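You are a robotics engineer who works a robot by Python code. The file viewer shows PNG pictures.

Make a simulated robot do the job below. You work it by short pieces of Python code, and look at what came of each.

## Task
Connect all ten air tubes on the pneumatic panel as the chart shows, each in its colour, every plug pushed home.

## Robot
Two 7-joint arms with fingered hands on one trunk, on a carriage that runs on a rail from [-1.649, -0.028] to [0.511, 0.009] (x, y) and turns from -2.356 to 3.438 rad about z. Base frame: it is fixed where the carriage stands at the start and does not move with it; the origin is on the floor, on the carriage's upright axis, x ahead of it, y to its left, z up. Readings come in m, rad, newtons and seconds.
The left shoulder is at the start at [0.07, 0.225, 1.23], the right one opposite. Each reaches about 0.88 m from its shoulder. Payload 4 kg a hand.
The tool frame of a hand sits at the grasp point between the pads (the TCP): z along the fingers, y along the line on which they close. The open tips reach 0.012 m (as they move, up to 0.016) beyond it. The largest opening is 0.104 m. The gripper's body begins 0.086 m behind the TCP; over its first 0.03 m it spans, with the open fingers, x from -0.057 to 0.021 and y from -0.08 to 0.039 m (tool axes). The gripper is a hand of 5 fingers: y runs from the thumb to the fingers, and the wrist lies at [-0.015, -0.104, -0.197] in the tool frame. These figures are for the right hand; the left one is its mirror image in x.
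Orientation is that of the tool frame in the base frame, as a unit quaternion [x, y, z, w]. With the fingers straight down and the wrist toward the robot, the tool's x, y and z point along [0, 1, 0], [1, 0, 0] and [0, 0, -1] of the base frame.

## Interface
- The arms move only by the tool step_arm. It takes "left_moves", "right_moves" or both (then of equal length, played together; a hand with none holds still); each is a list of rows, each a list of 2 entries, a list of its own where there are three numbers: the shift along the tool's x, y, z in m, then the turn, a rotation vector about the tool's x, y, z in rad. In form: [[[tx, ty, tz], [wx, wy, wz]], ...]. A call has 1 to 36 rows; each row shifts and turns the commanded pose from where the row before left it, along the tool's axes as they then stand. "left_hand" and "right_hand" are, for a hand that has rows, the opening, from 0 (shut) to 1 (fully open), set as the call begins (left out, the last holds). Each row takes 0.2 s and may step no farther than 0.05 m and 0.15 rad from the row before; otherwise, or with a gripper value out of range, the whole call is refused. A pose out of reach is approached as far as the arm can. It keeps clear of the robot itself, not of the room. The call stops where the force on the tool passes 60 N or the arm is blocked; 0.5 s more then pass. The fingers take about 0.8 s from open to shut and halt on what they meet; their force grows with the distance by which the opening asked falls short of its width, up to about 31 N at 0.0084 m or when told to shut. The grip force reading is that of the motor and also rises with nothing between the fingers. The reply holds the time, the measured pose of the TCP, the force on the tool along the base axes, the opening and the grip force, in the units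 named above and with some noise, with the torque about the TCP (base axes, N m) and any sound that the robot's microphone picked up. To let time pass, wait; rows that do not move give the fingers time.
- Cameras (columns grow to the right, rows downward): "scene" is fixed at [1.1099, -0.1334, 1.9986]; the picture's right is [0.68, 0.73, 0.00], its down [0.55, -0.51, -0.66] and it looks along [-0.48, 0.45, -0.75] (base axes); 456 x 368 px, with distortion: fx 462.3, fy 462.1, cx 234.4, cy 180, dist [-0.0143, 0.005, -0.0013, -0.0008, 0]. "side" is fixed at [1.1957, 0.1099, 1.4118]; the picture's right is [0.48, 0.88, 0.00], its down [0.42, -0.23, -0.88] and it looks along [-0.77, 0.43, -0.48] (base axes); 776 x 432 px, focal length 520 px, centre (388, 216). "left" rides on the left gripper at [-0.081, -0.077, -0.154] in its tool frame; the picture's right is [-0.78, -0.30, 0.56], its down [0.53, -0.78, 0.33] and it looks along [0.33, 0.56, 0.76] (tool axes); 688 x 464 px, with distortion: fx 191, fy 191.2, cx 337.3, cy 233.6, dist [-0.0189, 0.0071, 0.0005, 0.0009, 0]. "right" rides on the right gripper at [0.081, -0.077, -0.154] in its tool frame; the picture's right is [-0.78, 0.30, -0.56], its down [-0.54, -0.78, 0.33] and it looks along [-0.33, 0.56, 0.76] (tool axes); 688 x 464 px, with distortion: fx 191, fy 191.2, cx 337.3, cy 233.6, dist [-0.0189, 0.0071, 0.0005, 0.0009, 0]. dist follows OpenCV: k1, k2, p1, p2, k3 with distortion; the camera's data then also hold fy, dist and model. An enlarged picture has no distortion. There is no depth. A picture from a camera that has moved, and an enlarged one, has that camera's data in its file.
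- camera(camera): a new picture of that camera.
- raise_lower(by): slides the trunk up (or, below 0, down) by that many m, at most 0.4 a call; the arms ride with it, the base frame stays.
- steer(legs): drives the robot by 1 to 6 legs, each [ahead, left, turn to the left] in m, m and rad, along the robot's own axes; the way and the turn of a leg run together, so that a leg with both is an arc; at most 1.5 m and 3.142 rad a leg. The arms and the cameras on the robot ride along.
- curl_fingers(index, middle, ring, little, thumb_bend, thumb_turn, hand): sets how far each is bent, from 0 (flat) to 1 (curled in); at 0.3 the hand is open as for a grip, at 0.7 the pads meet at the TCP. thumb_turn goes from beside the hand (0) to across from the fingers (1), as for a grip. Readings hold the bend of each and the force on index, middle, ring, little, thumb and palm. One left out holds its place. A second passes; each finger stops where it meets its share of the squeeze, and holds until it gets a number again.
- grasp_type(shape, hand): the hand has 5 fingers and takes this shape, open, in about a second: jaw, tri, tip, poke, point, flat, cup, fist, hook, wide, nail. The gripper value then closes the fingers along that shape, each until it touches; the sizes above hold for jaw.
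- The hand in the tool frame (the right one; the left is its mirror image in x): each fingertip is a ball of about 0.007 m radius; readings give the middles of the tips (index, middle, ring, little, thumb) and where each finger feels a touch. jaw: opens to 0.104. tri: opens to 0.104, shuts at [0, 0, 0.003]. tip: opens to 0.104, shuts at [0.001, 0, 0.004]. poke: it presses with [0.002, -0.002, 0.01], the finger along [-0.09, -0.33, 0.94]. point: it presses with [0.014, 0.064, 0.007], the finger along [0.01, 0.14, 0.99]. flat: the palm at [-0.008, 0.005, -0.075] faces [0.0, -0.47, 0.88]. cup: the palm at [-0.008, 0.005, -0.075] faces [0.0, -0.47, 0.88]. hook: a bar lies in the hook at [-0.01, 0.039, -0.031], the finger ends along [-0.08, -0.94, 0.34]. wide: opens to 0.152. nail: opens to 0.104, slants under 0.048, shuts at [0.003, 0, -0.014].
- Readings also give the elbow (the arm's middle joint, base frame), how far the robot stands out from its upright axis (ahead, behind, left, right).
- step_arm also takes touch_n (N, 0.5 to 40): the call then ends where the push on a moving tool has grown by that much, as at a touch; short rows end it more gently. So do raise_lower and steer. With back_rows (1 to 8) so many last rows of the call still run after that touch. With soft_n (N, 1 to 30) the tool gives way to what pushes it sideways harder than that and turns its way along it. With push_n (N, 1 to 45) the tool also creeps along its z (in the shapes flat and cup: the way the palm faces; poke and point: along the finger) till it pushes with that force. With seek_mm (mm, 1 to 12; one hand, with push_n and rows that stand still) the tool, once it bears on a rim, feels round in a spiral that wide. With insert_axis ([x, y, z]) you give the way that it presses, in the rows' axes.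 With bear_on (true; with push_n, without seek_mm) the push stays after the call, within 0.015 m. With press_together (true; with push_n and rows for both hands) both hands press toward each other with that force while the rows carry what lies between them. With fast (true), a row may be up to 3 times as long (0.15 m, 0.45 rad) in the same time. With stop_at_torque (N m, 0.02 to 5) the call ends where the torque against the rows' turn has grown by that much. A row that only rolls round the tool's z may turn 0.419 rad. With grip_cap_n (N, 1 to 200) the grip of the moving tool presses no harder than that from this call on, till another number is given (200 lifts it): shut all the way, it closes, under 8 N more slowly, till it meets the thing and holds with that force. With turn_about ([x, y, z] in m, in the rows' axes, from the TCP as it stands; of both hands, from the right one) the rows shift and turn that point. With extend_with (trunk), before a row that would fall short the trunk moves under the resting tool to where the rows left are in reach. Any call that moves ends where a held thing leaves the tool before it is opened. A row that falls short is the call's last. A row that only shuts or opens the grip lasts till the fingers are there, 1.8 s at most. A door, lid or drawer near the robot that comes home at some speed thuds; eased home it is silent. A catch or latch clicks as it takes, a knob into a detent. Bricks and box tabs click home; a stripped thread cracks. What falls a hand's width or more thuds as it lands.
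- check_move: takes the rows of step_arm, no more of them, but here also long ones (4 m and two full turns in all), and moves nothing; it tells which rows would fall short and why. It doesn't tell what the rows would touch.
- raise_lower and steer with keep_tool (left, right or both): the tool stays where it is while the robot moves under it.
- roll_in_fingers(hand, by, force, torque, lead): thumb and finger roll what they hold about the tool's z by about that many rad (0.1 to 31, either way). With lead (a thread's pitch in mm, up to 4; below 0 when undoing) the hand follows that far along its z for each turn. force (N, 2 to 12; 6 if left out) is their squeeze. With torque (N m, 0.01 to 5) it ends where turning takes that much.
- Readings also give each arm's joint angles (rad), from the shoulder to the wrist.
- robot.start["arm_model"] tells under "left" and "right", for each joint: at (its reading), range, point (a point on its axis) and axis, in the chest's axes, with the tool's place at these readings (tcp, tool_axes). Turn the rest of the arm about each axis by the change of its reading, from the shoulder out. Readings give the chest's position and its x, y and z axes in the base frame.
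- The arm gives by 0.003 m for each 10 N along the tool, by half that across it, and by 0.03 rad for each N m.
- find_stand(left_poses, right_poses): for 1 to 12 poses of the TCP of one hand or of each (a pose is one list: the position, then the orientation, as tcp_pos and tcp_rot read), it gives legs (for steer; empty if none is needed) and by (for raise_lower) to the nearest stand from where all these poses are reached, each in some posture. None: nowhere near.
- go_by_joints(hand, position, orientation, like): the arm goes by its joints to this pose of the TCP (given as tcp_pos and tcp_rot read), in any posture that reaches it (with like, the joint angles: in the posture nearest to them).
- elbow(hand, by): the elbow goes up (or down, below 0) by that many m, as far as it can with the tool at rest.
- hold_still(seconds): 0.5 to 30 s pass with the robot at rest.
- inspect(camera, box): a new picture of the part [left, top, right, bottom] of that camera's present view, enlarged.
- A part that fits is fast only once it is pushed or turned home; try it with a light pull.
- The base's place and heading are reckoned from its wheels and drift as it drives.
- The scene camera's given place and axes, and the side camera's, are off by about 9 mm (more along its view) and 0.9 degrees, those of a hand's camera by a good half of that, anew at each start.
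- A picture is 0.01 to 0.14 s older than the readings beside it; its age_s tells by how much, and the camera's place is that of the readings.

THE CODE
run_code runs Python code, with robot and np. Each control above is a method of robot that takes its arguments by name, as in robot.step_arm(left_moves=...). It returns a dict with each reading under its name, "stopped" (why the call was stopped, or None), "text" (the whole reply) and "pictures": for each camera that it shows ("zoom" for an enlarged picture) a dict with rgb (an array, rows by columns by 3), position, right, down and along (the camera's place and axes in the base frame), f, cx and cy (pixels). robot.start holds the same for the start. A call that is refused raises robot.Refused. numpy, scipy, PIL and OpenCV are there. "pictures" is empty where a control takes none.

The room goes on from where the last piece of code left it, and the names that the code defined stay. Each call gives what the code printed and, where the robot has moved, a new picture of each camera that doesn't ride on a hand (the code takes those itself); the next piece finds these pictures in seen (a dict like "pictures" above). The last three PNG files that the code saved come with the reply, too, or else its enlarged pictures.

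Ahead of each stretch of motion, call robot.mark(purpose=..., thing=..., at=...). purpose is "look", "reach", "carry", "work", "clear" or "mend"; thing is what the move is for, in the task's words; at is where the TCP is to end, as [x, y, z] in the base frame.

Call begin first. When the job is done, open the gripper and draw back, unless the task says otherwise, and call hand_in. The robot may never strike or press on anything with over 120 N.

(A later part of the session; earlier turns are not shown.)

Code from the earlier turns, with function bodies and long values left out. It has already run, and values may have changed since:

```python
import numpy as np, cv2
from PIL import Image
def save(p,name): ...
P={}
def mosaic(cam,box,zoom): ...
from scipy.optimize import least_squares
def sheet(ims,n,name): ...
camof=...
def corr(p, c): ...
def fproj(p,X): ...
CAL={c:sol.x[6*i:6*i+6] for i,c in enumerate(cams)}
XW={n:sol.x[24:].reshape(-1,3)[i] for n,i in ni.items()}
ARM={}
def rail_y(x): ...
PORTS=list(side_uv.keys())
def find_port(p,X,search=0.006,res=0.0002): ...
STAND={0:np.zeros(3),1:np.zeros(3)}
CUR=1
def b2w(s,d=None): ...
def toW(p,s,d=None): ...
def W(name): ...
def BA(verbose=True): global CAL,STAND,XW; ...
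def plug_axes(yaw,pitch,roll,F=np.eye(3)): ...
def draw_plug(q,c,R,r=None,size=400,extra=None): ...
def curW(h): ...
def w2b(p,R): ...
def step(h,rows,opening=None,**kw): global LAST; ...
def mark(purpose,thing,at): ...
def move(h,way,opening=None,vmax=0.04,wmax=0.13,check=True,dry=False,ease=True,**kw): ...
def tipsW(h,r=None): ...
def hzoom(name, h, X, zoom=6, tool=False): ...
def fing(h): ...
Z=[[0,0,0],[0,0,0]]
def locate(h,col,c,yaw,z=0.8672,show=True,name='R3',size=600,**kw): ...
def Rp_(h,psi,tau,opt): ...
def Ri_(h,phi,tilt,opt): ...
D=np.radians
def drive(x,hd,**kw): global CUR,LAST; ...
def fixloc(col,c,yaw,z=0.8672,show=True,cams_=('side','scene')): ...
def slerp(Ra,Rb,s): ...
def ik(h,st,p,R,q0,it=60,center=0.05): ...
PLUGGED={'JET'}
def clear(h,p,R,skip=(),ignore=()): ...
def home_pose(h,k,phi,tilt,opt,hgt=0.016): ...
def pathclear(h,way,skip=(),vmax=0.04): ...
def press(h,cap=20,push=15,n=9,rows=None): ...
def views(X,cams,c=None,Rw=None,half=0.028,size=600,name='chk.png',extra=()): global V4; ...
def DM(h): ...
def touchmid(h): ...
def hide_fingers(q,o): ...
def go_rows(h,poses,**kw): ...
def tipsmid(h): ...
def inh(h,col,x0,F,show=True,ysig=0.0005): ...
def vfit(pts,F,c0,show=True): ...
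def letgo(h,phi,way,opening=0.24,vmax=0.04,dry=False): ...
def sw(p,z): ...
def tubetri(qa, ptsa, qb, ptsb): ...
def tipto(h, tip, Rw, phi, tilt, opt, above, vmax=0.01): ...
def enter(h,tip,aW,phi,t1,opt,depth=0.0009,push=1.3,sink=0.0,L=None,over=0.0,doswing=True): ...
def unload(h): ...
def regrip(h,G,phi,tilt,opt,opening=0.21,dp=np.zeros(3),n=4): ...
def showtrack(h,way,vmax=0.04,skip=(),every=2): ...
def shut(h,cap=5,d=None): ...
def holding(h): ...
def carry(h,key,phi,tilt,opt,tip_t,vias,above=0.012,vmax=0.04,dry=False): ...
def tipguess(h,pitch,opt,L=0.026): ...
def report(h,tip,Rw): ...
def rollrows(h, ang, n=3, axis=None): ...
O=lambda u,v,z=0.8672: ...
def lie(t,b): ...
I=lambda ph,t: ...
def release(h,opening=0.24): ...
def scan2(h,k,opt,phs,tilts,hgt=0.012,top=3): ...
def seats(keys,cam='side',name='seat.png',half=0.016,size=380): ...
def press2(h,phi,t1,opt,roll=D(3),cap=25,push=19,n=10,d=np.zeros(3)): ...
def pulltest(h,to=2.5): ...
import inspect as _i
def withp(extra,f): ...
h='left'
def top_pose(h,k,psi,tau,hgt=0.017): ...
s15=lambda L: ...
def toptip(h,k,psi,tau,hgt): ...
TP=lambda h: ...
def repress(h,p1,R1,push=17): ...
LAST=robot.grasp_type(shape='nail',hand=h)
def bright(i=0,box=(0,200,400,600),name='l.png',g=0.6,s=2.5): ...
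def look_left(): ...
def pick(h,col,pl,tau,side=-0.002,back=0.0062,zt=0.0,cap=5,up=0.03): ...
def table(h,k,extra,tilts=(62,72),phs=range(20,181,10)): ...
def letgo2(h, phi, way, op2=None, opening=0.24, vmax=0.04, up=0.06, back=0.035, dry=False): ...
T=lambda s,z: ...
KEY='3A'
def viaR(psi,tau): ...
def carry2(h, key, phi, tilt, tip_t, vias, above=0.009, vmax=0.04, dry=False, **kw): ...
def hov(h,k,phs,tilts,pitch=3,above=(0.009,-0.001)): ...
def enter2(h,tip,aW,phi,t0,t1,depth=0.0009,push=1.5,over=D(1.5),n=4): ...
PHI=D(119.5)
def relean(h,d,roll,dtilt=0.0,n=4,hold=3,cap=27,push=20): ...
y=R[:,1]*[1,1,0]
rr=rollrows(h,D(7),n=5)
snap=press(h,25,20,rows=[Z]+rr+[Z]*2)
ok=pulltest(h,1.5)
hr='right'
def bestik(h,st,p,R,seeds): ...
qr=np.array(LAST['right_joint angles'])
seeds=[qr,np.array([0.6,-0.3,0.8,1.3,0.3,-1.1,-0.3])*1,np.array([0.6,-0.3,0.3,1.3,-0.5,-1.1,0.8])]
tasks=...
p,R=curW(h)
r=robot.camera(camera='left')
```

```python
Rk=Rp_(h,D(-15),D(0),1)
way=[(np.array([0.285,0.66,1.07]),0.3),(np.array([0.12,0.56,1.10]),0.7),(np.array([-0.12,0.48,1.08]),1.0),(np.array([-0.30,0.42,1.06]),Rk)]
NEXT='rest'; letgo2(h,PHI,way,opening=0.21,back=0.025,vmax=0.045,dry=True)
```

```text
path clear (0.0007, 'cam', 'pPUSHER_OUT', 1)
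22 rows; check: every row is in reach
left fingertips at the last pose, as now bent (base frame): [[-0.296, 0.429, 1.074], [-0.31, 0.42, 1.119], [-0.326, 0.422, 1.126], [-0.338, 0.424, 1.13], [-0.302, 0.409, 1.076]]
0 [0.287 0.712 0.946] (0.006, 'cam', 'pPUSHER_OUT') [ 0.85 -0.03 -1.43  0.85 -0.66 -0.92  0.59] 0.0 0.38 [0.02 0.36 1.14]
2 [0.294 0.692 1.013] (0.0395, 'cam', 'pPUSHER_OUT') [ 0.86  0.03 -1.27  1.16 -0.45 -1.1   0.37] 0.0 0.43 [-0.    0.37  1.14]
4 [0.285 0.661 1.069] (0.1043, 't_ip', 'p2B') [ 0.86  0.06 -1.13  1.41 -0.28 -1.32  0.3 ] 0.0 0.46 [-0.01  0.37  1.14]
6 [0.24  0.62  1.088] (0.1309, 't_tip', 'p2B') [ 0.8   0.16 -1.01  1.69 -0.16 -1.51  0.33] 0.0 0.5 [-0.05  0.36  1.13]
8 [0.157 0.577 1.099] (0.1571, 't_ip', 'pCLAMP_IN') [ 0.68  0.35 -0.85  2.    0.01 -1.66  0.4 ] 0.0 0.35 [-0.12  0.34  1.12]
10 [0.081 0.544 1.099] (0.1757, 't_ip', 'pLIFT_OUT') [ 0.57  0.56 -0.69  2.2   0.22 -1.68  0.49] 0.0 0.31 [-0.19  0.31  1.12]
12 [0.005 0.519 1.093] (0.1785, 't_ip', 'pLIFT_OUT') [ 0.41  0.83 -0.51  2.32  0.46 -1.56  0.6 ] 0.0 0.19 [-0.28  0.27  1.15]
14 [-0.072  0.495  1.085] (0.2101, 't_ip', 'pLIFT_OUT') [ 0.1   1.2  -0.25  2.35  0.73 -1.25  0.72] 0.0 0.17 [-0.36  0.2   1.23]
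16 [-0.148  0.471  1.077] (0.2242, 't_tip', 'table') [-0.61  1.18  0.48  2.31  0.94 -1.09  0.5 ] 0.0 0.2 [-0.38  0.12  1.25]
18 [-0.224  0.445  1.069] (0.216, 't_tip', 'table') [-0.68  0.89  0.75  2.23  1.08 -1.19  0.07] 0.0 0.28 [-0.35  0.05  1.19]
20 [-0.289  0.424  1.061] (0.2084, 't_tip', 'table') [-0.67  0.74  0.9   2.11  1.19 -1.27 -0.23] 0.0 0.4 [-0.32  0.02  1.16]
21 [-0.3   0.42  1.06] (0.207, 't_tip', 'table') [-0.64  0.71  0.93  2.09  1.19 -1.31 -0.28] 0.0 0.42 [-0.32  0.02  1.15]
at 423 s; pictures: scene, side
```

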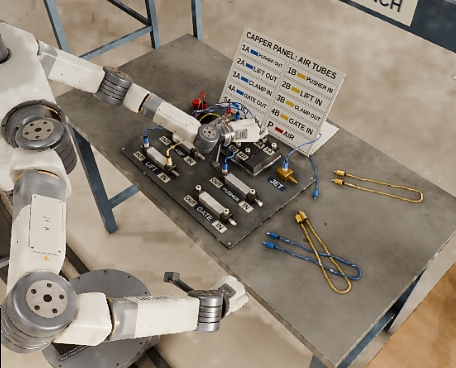

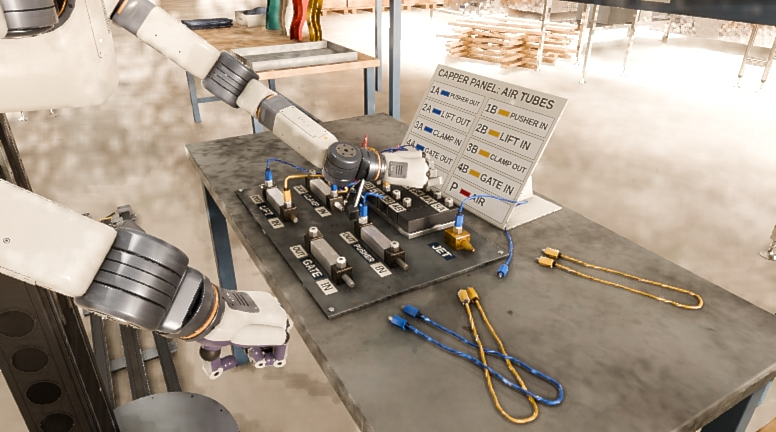

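```python
p0,R0=curW(h); b=np.array([np.cos(PHI),np.sin(PHI),0]); Rk=Rp_(h,D(-15),D(-10),1)
def mk(p0,R0): return [(p0-0.003*b+[0,0,0.015],R0),(p0-0.012*b+[0,0,0.06],slerp(R0,Ri_(h,D(116),D(62),1),0.6)),(np.array([0.275,0.675,1.07]),slerp(R0,Rk,0.3)),(np.array([0.12,0.58,1.10]),slerp(R0,Rk,0.75)),(np.array([-0.08,0.53,1.08]),Rk)]
pc=pathclear(h,mk(p0,R0),skip=(KEY,),vmax=0.045); print(pc); assert pc[0]>0.003
mark('clear','plug in 3A',[-0.08,0.53,1.08])
step(h,[Z,Z],opening=0.21)
move(h,mk(*curW(h)),vmax=0.045)
seats(['3A','2B','CLAMP_IN','2A','1A'])
look_left()
```

```text
(0.0089, 't_ip', 'p2A', 0)
t 424.7 stopped None | pos [0.2825, 0.7191, 0.9351] F [0.9, -1.3, 0.5] T [-0.01, 0.0, 0.0] open 0.0218 grip 0.1
   q [0.864, -0.045, -1.47, 0.771, -0.667, -0.89, 0.663] elbow [0.0241, 0.3607, 1.1407] chest [0.148, 0.0022, 1.3594] base [0.1468, 0.0027, 1.384]
    ['left_touch: [-, [0.011, 0.0019, -0.024], -, -, -]', "left joints allow a turn about the tool's z of: [1.222, -0.349]", 'stops so far: 1, the hardest at 72 N']
t 428.3 stopped None | pos [-0.0794, 0.5321, 1.0805] F [0.8, 0.1, 0.5] T [0.01, 0.0, 0.04] open 0.0217 grip 0.0
   q [0.243, 0.96, -0.271, 2.236, 0.599, -1.482, 0.525] elbow [-0.3193, 0.2276, 1.1695] chest [0.148, 0.0023, 1.359] base [0.1468, 0.0027, 1.384]
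    ["left joints allow a turn about the tool's z of: [3.84, -0.698]", 'stops so far: 1, the hardest at 72 N']
at 428 s; pictures: scene, side, seat.png, md.png, ms.png
```

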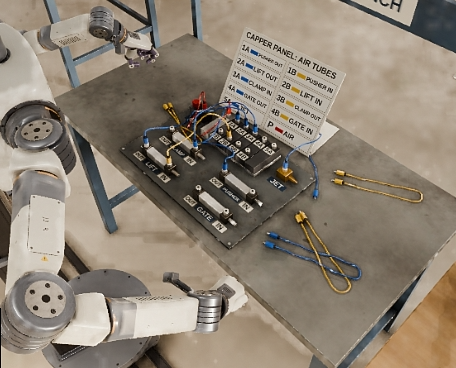

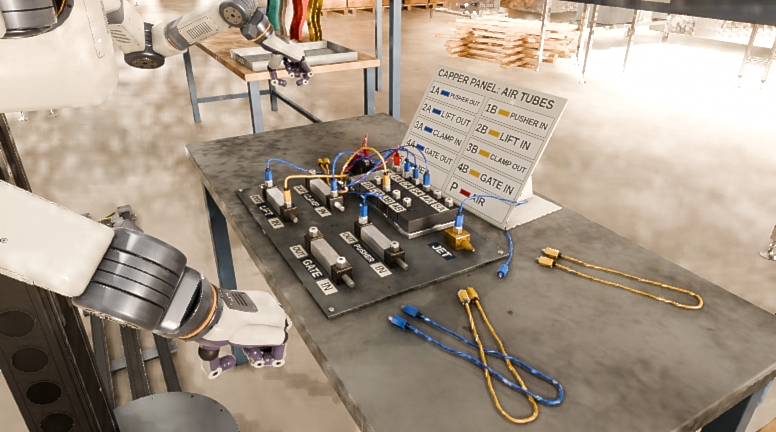

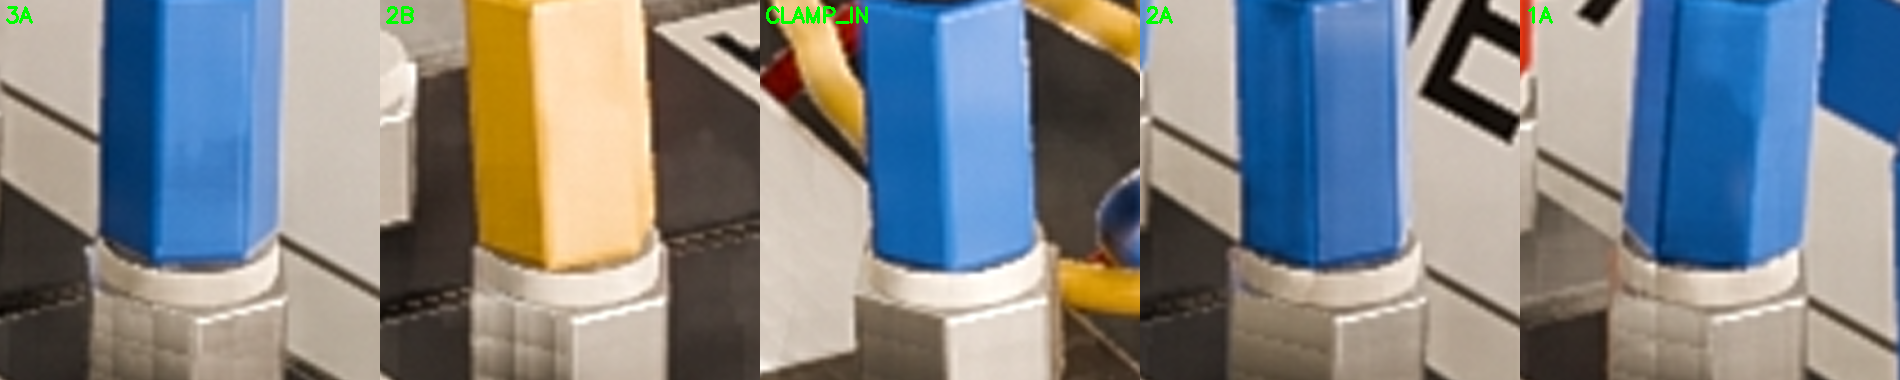

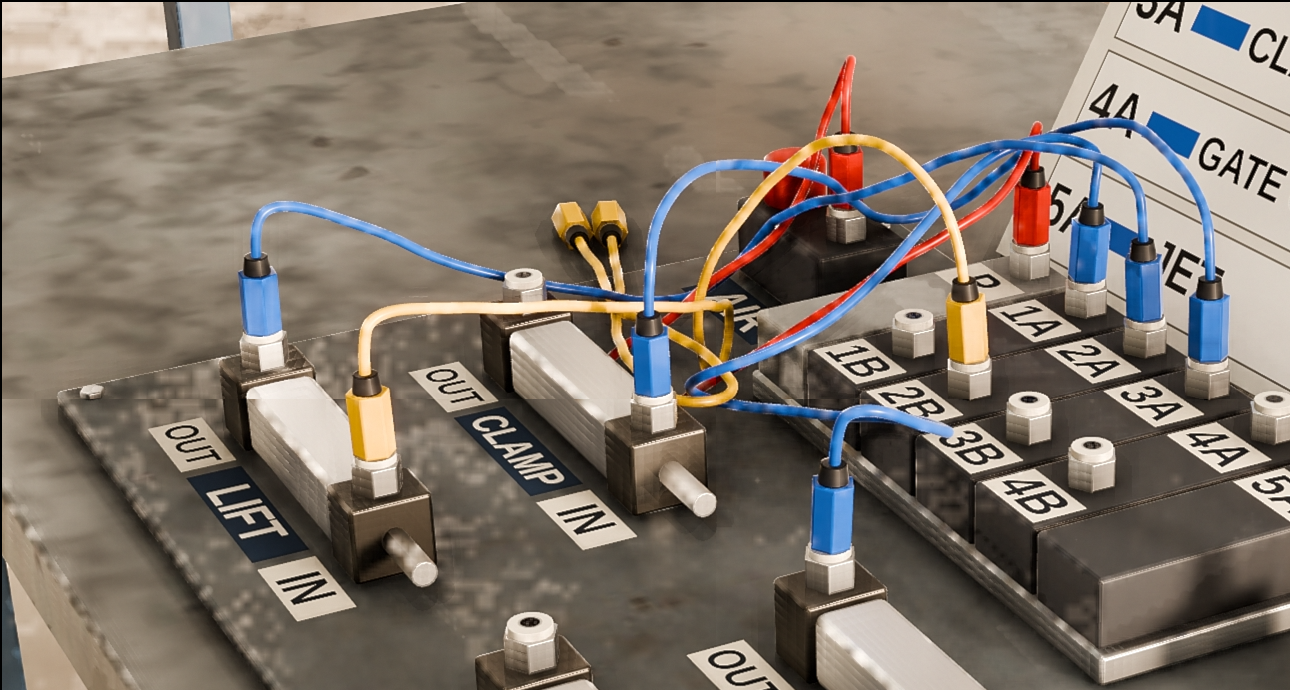

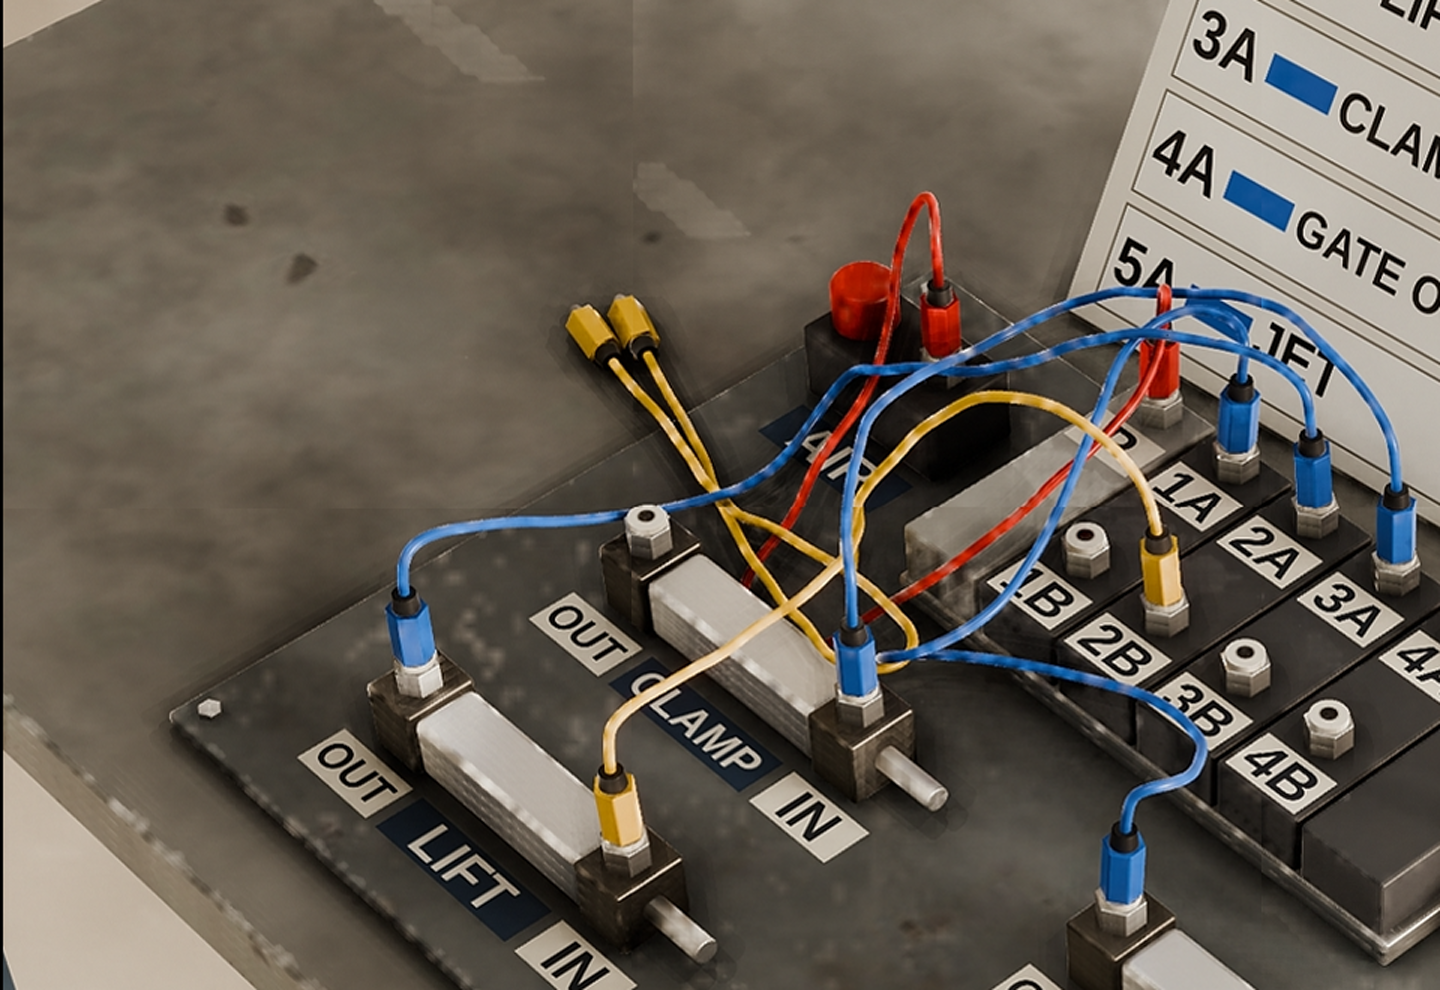

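```python
P['mr']=mosaic('side',[370,270,590,430],6); camof['mr']='side'; save(P['mr'],'md.png')
views(np.array([0.76,0.525,0.865]),['side','scene'],half=0.06,size=800)
hzoom('h1','right',np.array([0.74,0.52,0.865]),zoom=4); Image.fromarray(cv2.resize(P['h1']['rgb'],None,fx=1.6,fy=1.6,interpolation=cv2.INTER_CUBIC)).save('l.png')
```

```text
at 428 s; pictures: md.png, chk.png, l.png
```

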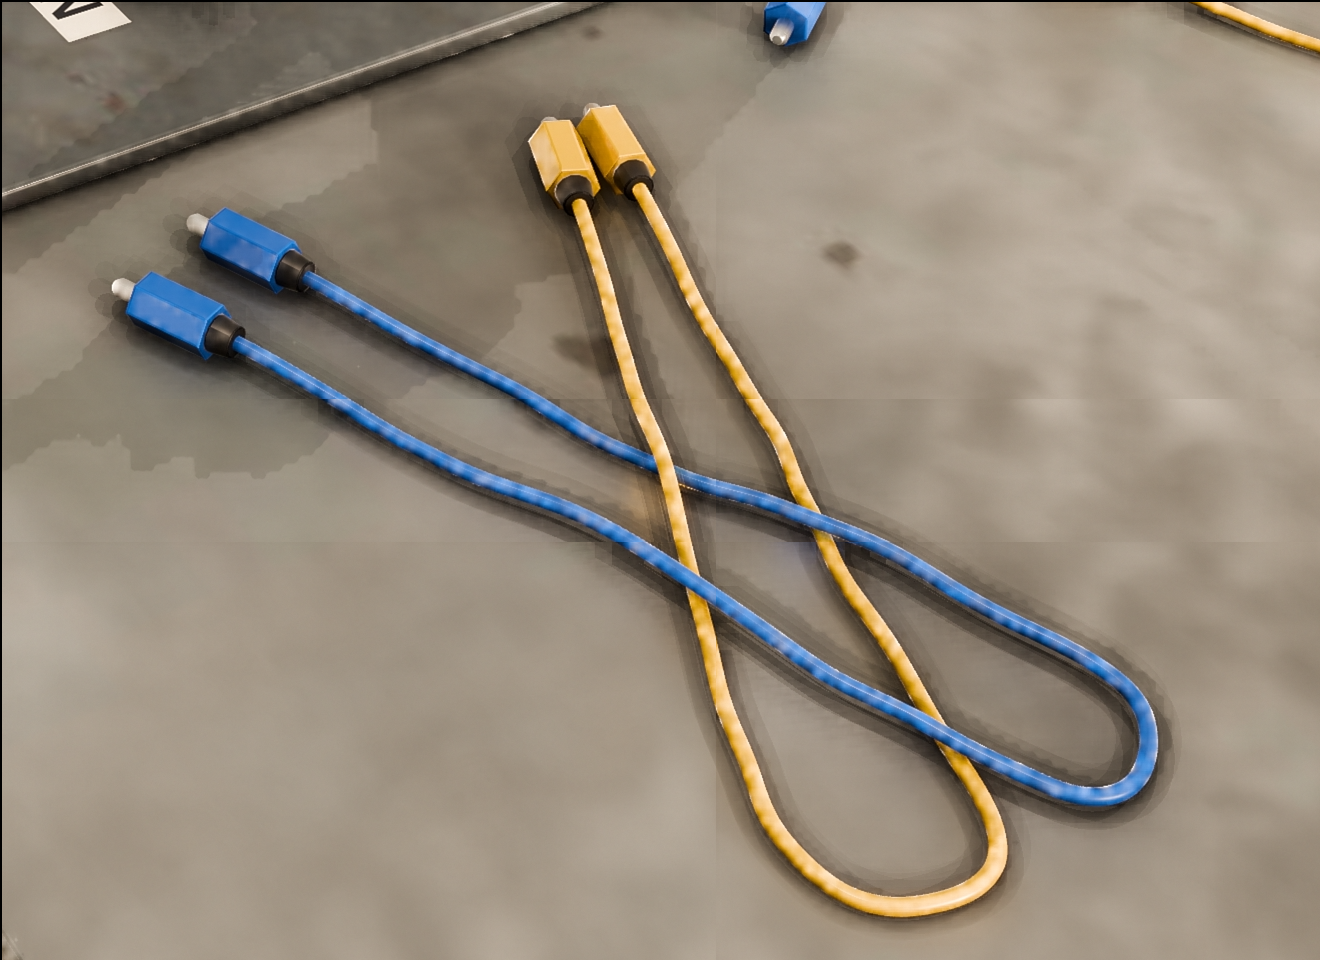

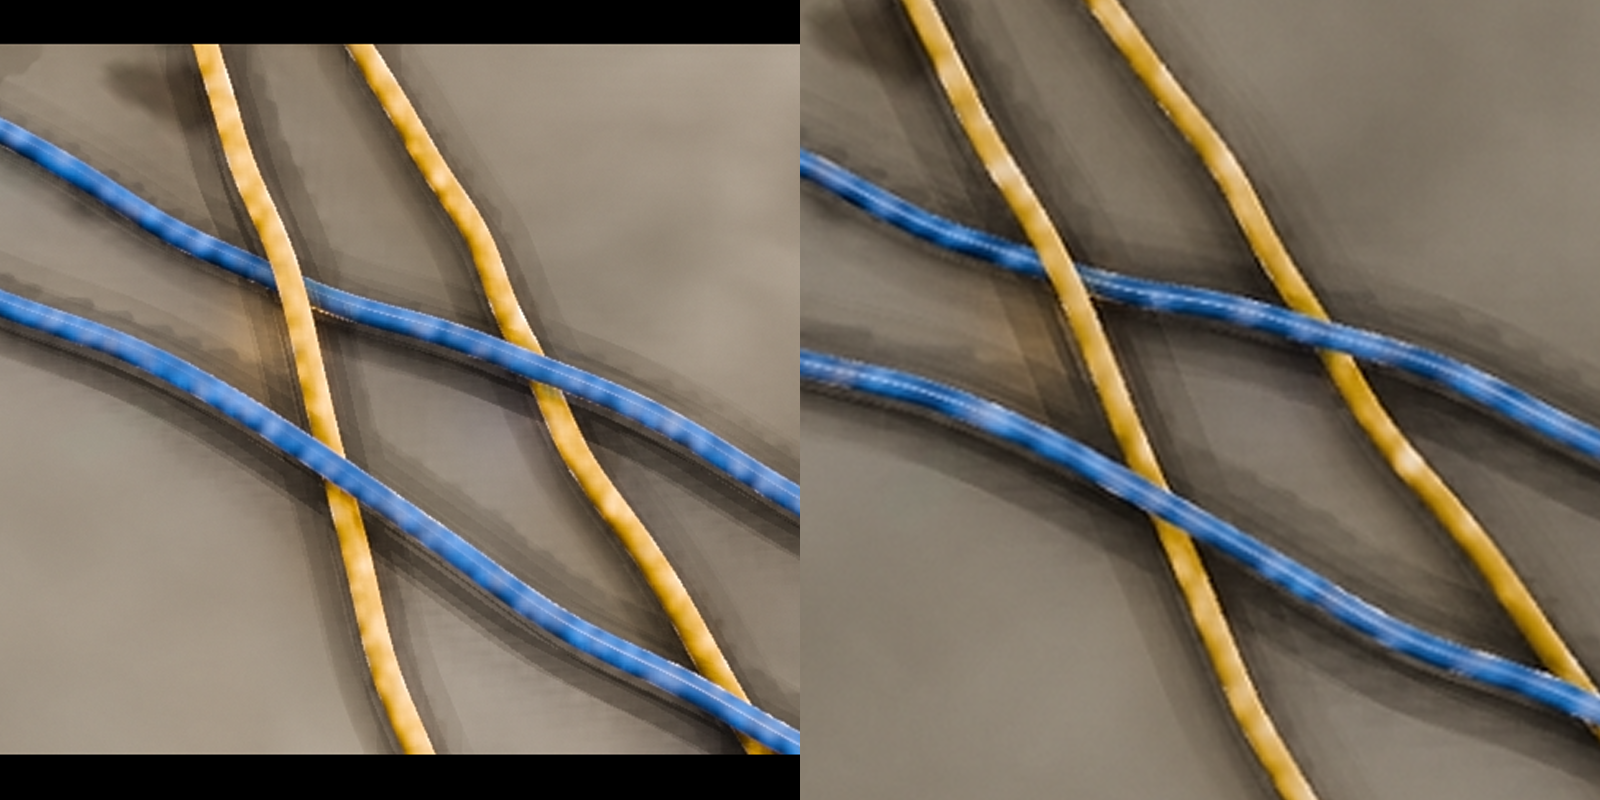

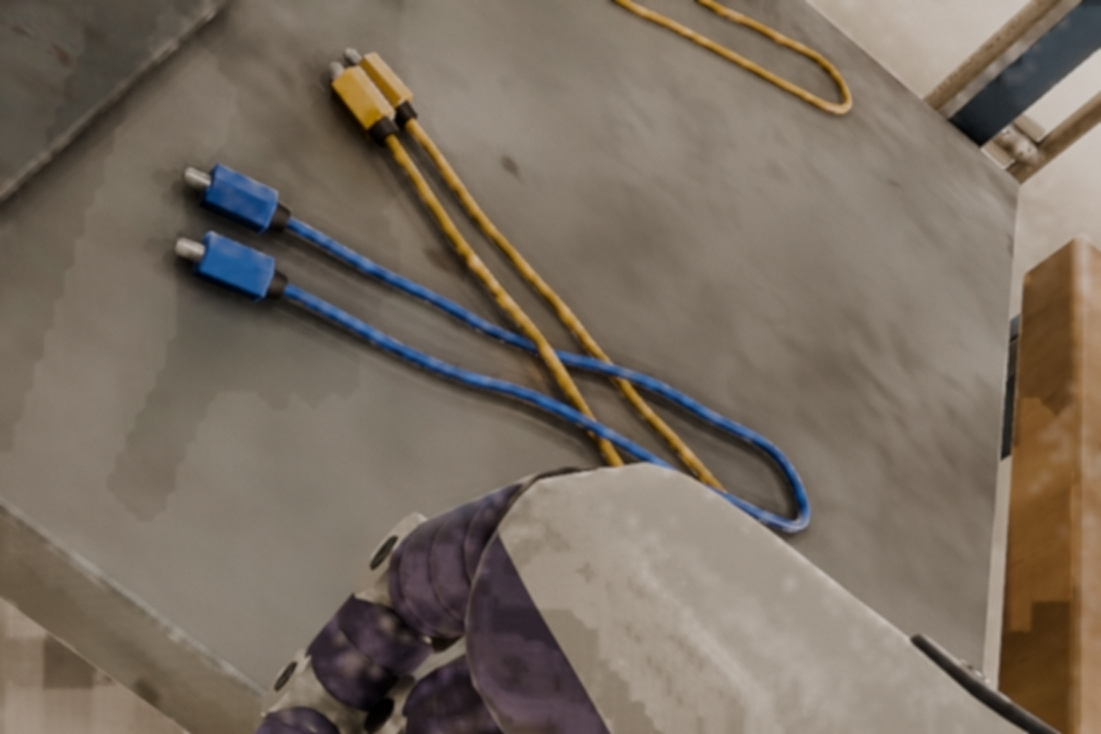

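```python
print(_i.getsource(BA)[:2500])
mark('reach','yellow plug for CLAMP OUT',[-0.07,0.59,0.87])
drive(0.1468,1.95)
h='right'; print(curW(h)[0],curW('left')[0])
r=robot.camera(camera='right'); save(r['pictures']['right'],'l.png')
```

```text
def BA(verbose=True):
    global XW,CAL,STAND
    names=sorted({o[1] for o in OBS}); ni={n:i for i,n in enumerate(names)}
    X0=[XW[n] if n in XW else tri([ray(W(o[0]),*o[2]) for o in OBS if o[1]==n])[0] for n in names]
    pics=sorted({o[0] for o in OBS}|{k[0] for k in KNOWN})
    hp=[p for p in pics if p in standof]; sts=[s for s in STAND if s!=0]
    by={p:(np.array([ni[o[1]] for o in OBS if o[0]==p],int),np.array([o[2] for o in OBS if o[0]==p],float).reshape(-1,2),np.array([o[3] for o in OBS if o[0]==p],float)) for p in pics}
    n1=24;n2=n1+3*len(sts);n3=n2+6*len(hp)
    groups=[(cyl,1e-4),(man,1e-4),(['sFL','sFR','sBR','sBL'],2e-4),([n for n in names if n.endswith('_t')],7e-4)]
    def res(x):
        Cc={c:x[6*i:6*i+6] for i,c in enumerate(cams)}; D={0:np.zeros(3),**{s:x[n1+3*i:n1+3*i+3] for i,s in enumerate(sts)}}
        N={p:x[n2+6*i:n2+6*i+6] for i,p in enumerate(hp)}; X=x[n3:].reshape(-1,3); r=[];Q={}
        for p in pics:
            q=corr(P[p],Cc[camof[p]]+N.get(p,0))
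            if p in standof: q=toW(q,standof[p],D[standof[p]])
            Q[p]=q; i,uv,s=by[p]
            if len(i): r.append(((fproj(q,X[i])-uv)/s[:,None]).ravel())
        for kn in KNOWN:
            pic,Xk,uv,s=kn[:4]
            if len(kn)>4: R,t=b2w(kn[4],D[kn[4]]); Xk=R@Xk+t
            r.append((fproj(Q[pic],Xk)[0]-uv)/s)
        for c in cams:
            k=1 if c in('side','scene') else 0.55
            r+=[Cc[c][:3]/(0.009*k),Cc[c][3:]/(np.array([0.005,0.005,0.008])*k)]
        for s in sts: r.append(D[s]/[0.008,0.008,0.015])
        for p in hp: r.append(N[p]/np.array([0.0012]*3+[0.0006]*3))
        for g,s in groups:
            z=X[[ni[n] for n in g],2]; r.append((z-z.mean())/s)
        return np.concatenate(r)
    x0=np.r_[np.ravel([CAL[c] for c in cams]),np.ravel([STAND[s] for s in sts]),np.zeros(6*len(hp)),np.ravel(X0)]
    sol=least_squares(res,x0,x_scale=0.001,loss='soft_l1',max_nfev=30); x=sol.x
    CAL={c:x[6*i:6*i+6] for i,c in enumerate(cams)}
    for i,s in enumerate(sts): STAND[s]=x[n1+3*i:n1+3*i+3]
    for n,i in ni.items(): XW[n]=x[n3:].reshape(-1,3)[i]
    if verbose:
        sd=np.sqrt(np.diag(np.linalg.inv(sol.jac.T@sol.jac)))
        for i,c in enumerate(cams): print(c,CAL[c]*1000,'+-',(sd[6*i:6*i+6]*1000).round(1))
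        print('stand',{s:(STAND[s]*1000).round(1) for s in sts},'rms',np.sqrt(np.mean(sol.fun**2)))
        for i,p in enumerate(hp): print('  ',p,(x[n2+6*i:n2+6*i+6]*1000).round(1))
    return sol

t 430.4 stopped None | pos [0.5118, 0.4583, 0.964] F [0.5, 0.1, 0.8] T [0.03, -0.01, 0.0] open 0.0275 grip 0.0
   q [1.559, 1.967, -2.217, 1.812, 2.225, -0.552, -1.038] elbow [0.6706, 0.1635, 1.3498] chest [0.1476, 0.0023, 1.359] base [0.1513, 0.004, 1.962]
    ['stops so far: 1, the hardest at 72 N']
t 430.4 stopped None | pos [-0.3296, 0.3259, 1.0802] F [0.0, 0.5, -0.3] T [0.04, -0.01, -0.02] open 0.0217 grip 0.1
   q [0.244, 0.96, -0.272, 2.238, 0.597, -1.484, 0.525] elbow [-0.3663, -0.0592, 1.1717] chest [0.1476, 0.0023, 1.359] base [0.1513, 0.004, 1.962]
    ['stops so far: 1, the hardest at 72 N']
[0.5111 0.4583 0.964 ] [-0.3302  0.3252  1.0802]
at 430 s; pictures: scene, side, l.png
```

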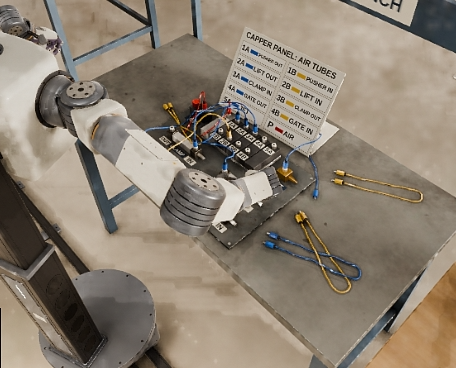

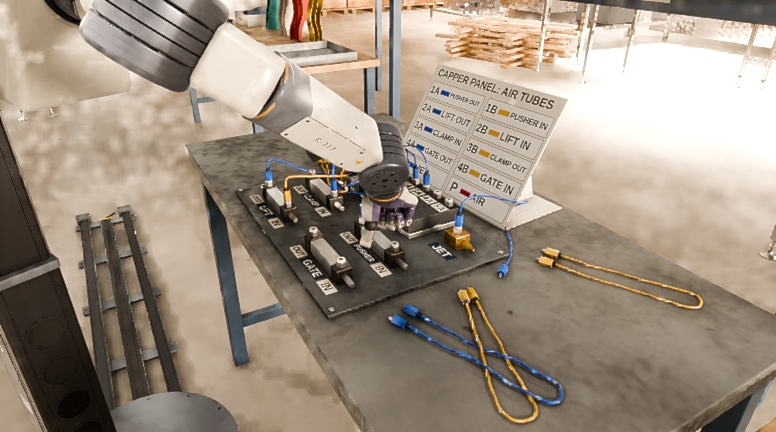

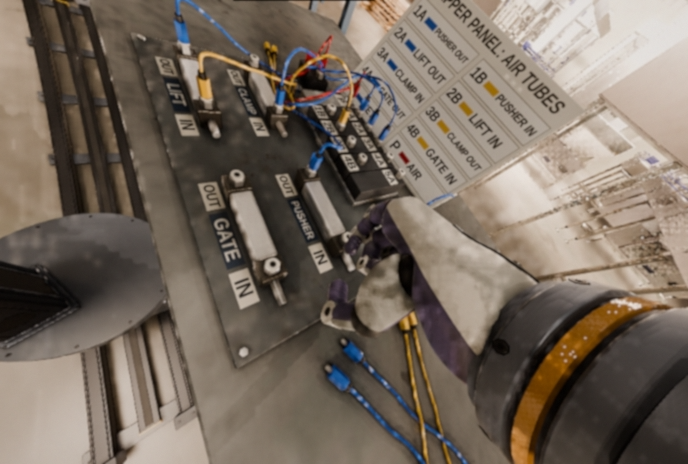

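```python
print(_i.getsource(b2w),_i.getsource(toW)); print(STAND)
SOBS={}
def restand(h,keys=None,search=0.008,thr=0.88):
    L=SOBS.setdefault(CUR,[])
    for k in keys or [k for k in PORTS if k not in PLUGGED]:
        q=hzoom('tmp',h,XW[k],zoom=5); d=XW[k]-q['position']
        if d@q['along']<0.04 or -d[2]/np.linalg.norm(d)<0.2: continue
        u,v=fproj(q,XW[k])[0]
        if not(20<u<668 and 20<v<444): continue
        X,uv,s=find_port(q,XW[k],search); print(k,round(s,2),((X-XW[k])[:2]*1000).round(1),end='; ')
        if s>thr: L.append((dict(corr(P['tmp'],CAL[h]),rgb=None),k,uv))
    x0=STAND[CUR].copy()
    f=lambda x:np.r_[np.concatenate([(fproj(toW(q,CUR,x),XW[k])[0]-uv)*np.linalg.norm(XW[k]-q['position'])/q['f']/0.0008 for q,k,uv in L]),(x-x0)/[0.004,0.004,0.01]]
    so=least_squares(f,x0,x_scale=0.001,loss='soft_l1'); STAND[CUR]=so.x
    print('\nstand',(x0*1000).round(1),'->',(so.x*1000).round(1),'+-',(np.sqrt(np.diag(np.linalg.inv(so.jac.T@so.jac)))*1000).round(1),'rms',np.sqrt(np.mean(so.fun**2)).round(2))
restand(h)
```

```text
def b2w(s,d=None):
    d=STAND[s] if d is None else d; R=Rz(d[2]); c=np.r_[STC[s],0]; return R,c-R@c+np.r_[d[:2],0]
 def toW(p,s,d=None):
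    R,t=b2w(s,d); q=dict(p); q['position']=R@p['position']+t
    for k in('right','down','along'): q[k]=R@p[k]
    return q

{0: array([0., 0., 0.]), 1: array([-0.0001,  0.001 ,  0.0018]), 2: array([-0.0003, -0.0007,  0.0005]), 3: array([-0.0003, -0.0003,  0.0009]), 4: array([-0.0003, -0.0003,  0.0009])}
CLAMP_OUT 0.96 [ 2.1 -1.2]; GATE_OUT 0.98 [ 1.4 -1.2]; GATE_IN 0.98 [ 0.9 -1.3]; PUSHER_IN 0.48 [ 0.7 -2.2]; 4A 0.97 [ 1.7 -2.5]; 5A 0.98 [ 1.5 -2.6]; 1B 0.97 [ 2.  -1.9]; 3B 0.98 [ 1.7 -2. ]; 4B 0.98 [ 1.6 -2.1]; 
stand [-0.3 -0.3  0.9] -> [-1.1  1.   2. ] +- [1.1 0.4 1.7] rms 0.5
at 430 s; pictures: 1218_zoom.png, 1219_zoom.png, 1220_zoom.png
```

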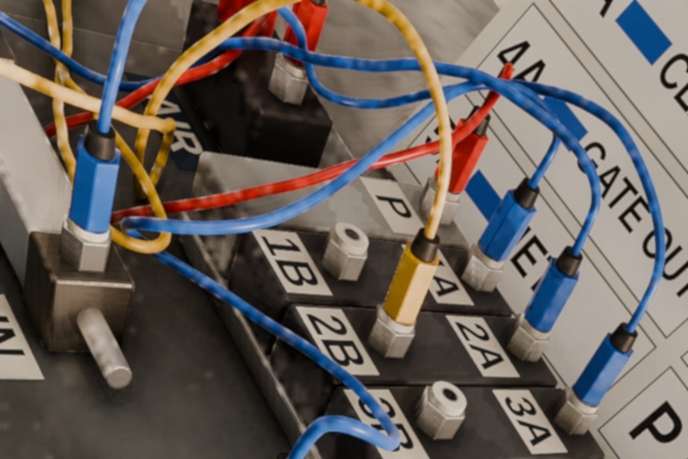

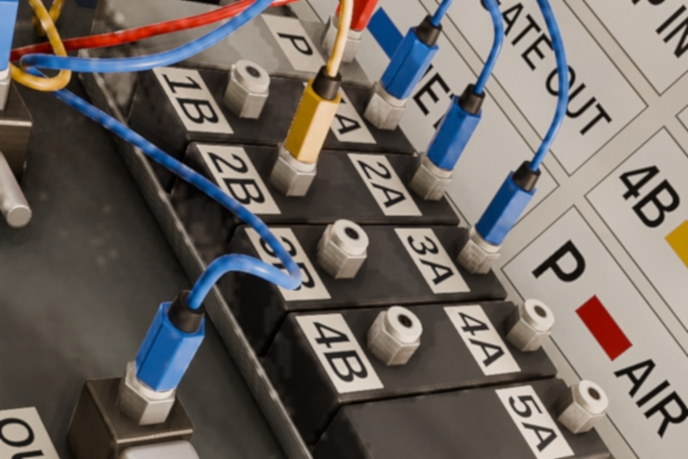

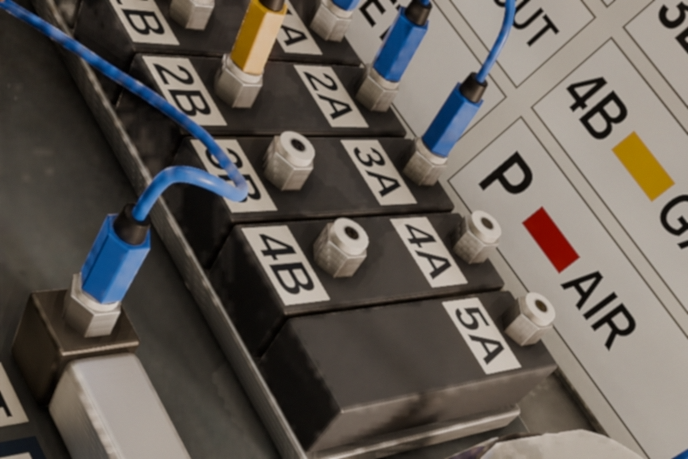

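```python
e1=fixloc('y',np.array([-0.074,0.594,0.8672]),D(169),show=False,cams_=('scene',)); e2=fixloc('y',np.array([-0.070,0.611,0.8672]),D(159),show=False,cams_=('scene',))
psi=D(165); a=np.array([np.cos(psi),np.sin(psi),0]); R1=Rp_(h,psi,D(8),1); n_=R1[:,1]; IT=np.array([0,0.038,-0.004])
G=np.r_[(e1[:2]+e2[:2])/2,0.86]-0.0245*a; print(G,n_)
T=lambda s,z,f=0.0:(G+f*a+s*n_+[0,0,z]-R1@IT,R1)
p0,R0=curW(h)
way=[(np.array([0.47,0.48,1.03]),slerp(R0,R1,0.15)),(np.array([0.28,0.52,1.07]),slerp(R0,R1,0.6)),(np.array([0.06,0.55,1.05]),slerp(R0,R1,0.95)),(np.array([-0.045,0.558,0.99]),R1),T(0,0.045)]
showtrack(h,way,vmax=0.045); move(h,way,vmax=0.045,dry=True)
```

```text
plug [-0.0765  0.5955  0.8672  2.902   0.0001 -0.0129] yaw 166.3 err 0.00043
plug [-0.0694  0.6115  0.8672  2.7847 -0.0006 -0.0052] yaw 159.6 err 0.00045
[-0.0493  0.5971  0.86  ] [0.2588 0.9659 0.    ]
0 [0.503 0.464 0.981] (0.0843, 'i_dip', 'pPUSHER_IN') [ 1.49  1.98 -2.12  1.86  2.19 -0.54 -0.94] 0.0 0.45 [0.67 0.16 1.36]
2 [0.462 0.483 1.034] (0.1302, 'i_tip', 'pPUSHER_IN') [ 1.19  1.98 -1.77  2.05  1.92 -0.42 -0.41] 0.0 0.46 [0.67 0.17 1.4 ]
4 [0.388 0.501 1.058] (0.1208, 'i_tip', 'pPUSHER_OUT') [ 0.98  1.87 -1.5   2.24  1.07 -0.45  0.72] 0.0 0.27 [0.66 0.21 1.41]
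6 [0.301 0.516 1.069] (0.1322, 't_tip', 'pPUSHER_OUT') [ 1.06  1.61 -1.45  2.36  0.71 -0.88  1.33] 0.0 0.15 [0.64 0.29 1.36]
8 [0.219 0.53  1.068] (0.1264, 't_tip', 'pCLAMP_IN') [ 1.04  1.26 -1.36  2.33  0.61 -1.28  1.6 ] 0.0 0.18 [0.58 0.37 1.3 ]
10 [0.135 0.542 1.061] (0.1321, 't_tip', 'pCLAMP_IN') [ 1.06  0.91 -1.34  2.19  0.56 -1.56  1.75] 0.0 0.33 [0.49 0.43 1.25]
12 [0.056 0.55  1.049] (0.1326, 'i_dip', 'pAIR') [ 1.08  0.61 -1.36  1.97  0.51 -1.72  1.87] 0.0 0.28 [0.4  0.46 1.23]
14 [-0.026  0.556  1.012] (0.1265, 'r_pip', 'pAIR') [ 1.07  0.35 -1.4   1.67  0.45 -1.69  1.91] 0.0 0.32 [0.31 0.46 1.21]
16 [-0.056  0.56   0.948] (0.0905, 'r_pip', 'knob') [ 0.98  0.23 -1.43  1.45  0.35 -1.57  1.92] 0.0 0.44 [0.28 0.43 1.18]
18 [-0.06   0.561  0.901] (0.0482, 't_tip', 'table') [ 0.9   0.19 -1.41  1.32  0.26 -1.48  1.91] 0.0 0.53 [0.27 0.41 1.15]
19 rows; check: every row is in reach
right fingertips at the last pose, as now bent (base frame): [[-0.053, 0.58, 0.912], [-0.044, 0.552, 0.945], [-0.029, 0.545, 0.95], [-0.016, 0.54, 0.955], [-0.064, 0.539, 0.914]]
at 430 s; pictures: scene, side, 1221_zoom.png, 1222_zoom.png
```

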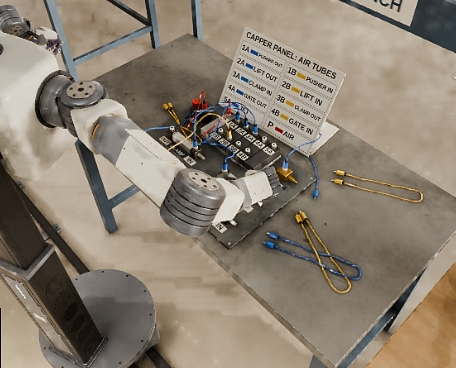

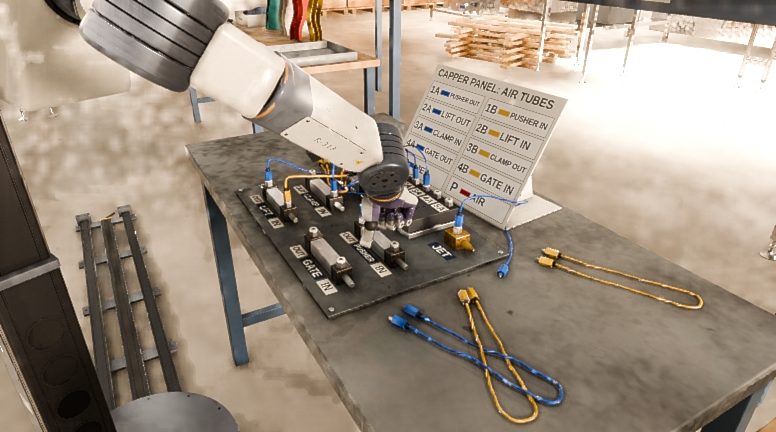

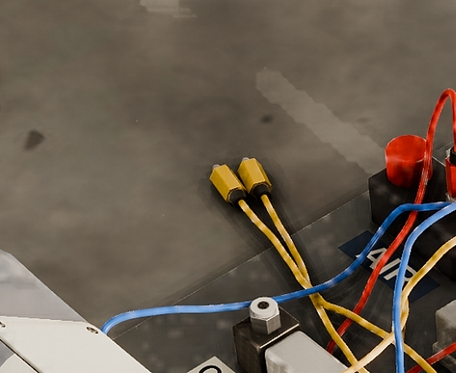

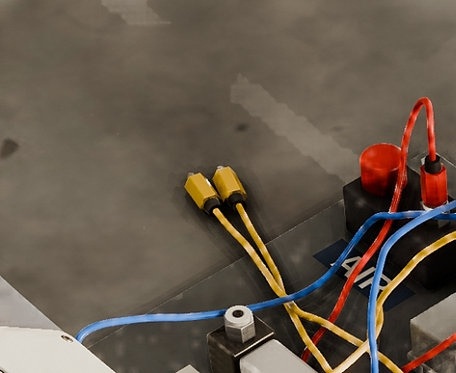

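```python
move(h,way,vmax=0.045,opening=0.6); fing(h)
def gapview(h,G):
    hzoom('h1',h,G+[0,0,0.01],zoom=3.5); q=W('h1'); im=q['rgb'].copy(); t=tipsW(h)[0]
    for X,c in ((np.r_[t[:2],0.868],(255,0,255)),(G+[0,0,0.008],(0,255,0))):
        u,v=fproj(q,X)[0]; cv2.drawMarker(im,(int(u),int(v)),c,cv2.MARKER_CROSS,13,1)
    Image.fromarray(cv2.resize(im,None,fx=1.6,fy=1.6,interpolation=cv2.INTER_CUBIC)).save('l.png')
gapview(h,G)
```

```text
t 435.1 stopped None | pos [-0.057, 0.5602, 0.9] F [-0.1, 0.0, -1.2] T [0.03, -0.02, -0.02] open 0.0619 grip 0.0
   q [1.115, 0.182, -1.742, 1.316, 0.517, -1.389, 2.119] elbow [0.2547, 0.4463, 1.2055] chest [0.1486, 0.002, 1.3591] base [0.1513, 0.004, 1.963]
    ["right joints allow a turn about the tool's z of: [1.222, -2.967]", 'stops so far: 1, the hardest at 72 N']
   tips [-0.0002, 0.0374, -0.003] [-0.0005, -0.0386, -0.0034] ff [0.1, 0.1, 0.0, 0.0, 0.1, 0.0] tipsW [[-0.0488, 0.5967, 0.9029], [-0.0685, 0.5233, 0.9034]]
at 435 s; pictures: scene, side, l.png
```

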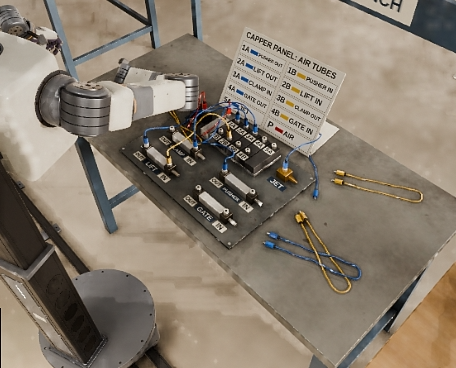

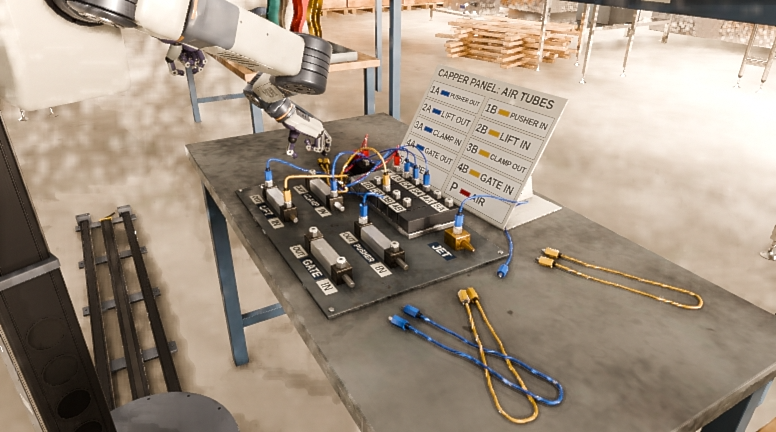

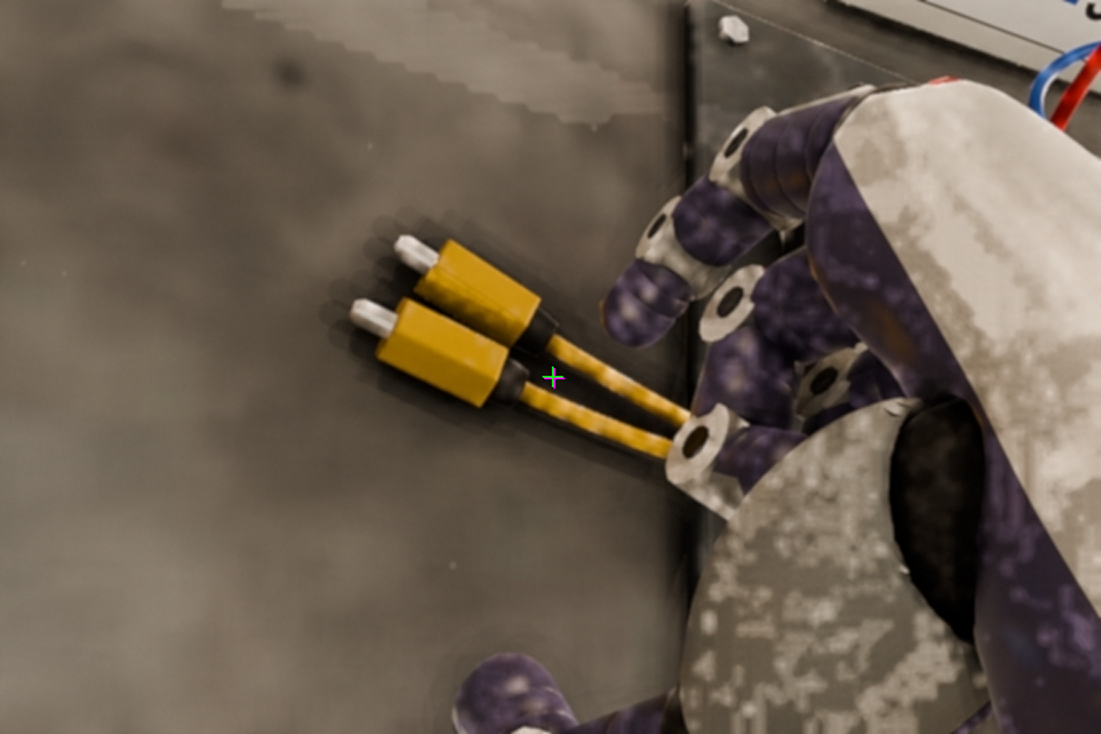

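```python
IT=np.array(LAST[h+'_fingertips'][0])
poses=[T(0,0.033),T(0,0.022),T(0,0.0155),T(-0.0005,0.012),T(-0.003,0.0108),T(-0.009,0.0105),T(-0.016,0.0105),T(-0.022,0.0105),T(-0.026,0.0105),T(-0.027,0.0105)]
go_rows(h,poses,touch_n=4); fing(h)
e1=locate(h,'y',np.array([-0.081,0.568,0.8672]),D(178),name='R1',show=False,hide=hide_fingers)
e2=locate(h,'y',e2[:3],e2[3],name='R2',show=False,hide=hide_fingers); print(np.linalg.norm(e1[:2]-e2[:2]))
hzoom('h1',h,G+[-0.01,-0.02,0.01],zoom=3.5); q=W('h1')
sheet([cv2.resize(q['rgb'],(890,600),interpolation=cv2.INTER_CUBIC),draw_plug(W('R1'),e1[:3],plug_axes(*e1[3:6]),size=600,r=230)],2,'l.png')
```

```text
t 438.0 stopped None | pos [-0.0655, 0.5345, 0.867] F [1.6, 0.4, 1.1] T [0.03, -0.02, 0.03] open 0.0631 grip 0.1
   q [1.052, 0.131, -1.773, 1.267, 0.466, -1.37, 2.168] elbow [0.2417, 0.4351, 1.1895] chest [0.1488, 0.0019, 1.3591] base [0.1513, 0.004, 1.963]
    ["right joints allow a turn about the tool's z of: [1.222, -2.967]", 'stops so far: 1, the hardest at 72 N']
   tips [0.0002, 0.0383, -0.0017] [-0.0005, -0.0386, -0.0034] ff [0.2, 0.0, 0.0, 0.0, 0.1, 0.0] tipsW [[-0.0578, 0.5721, 0.8686], [-0.0766, 0.4975, 0.8704]]
plug [-0.0834  0.5699  0.8672  2.844  -0.0012 -0.0028] yaw 162.9 err 0.00016
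plug [-0.0689  0.615   0.8672  2.7869 -0.0011 -0.0303] yaw 159.7 err 0.00045
0.04733102431383442
at 438 s; pictures: scene, side, l.png
```

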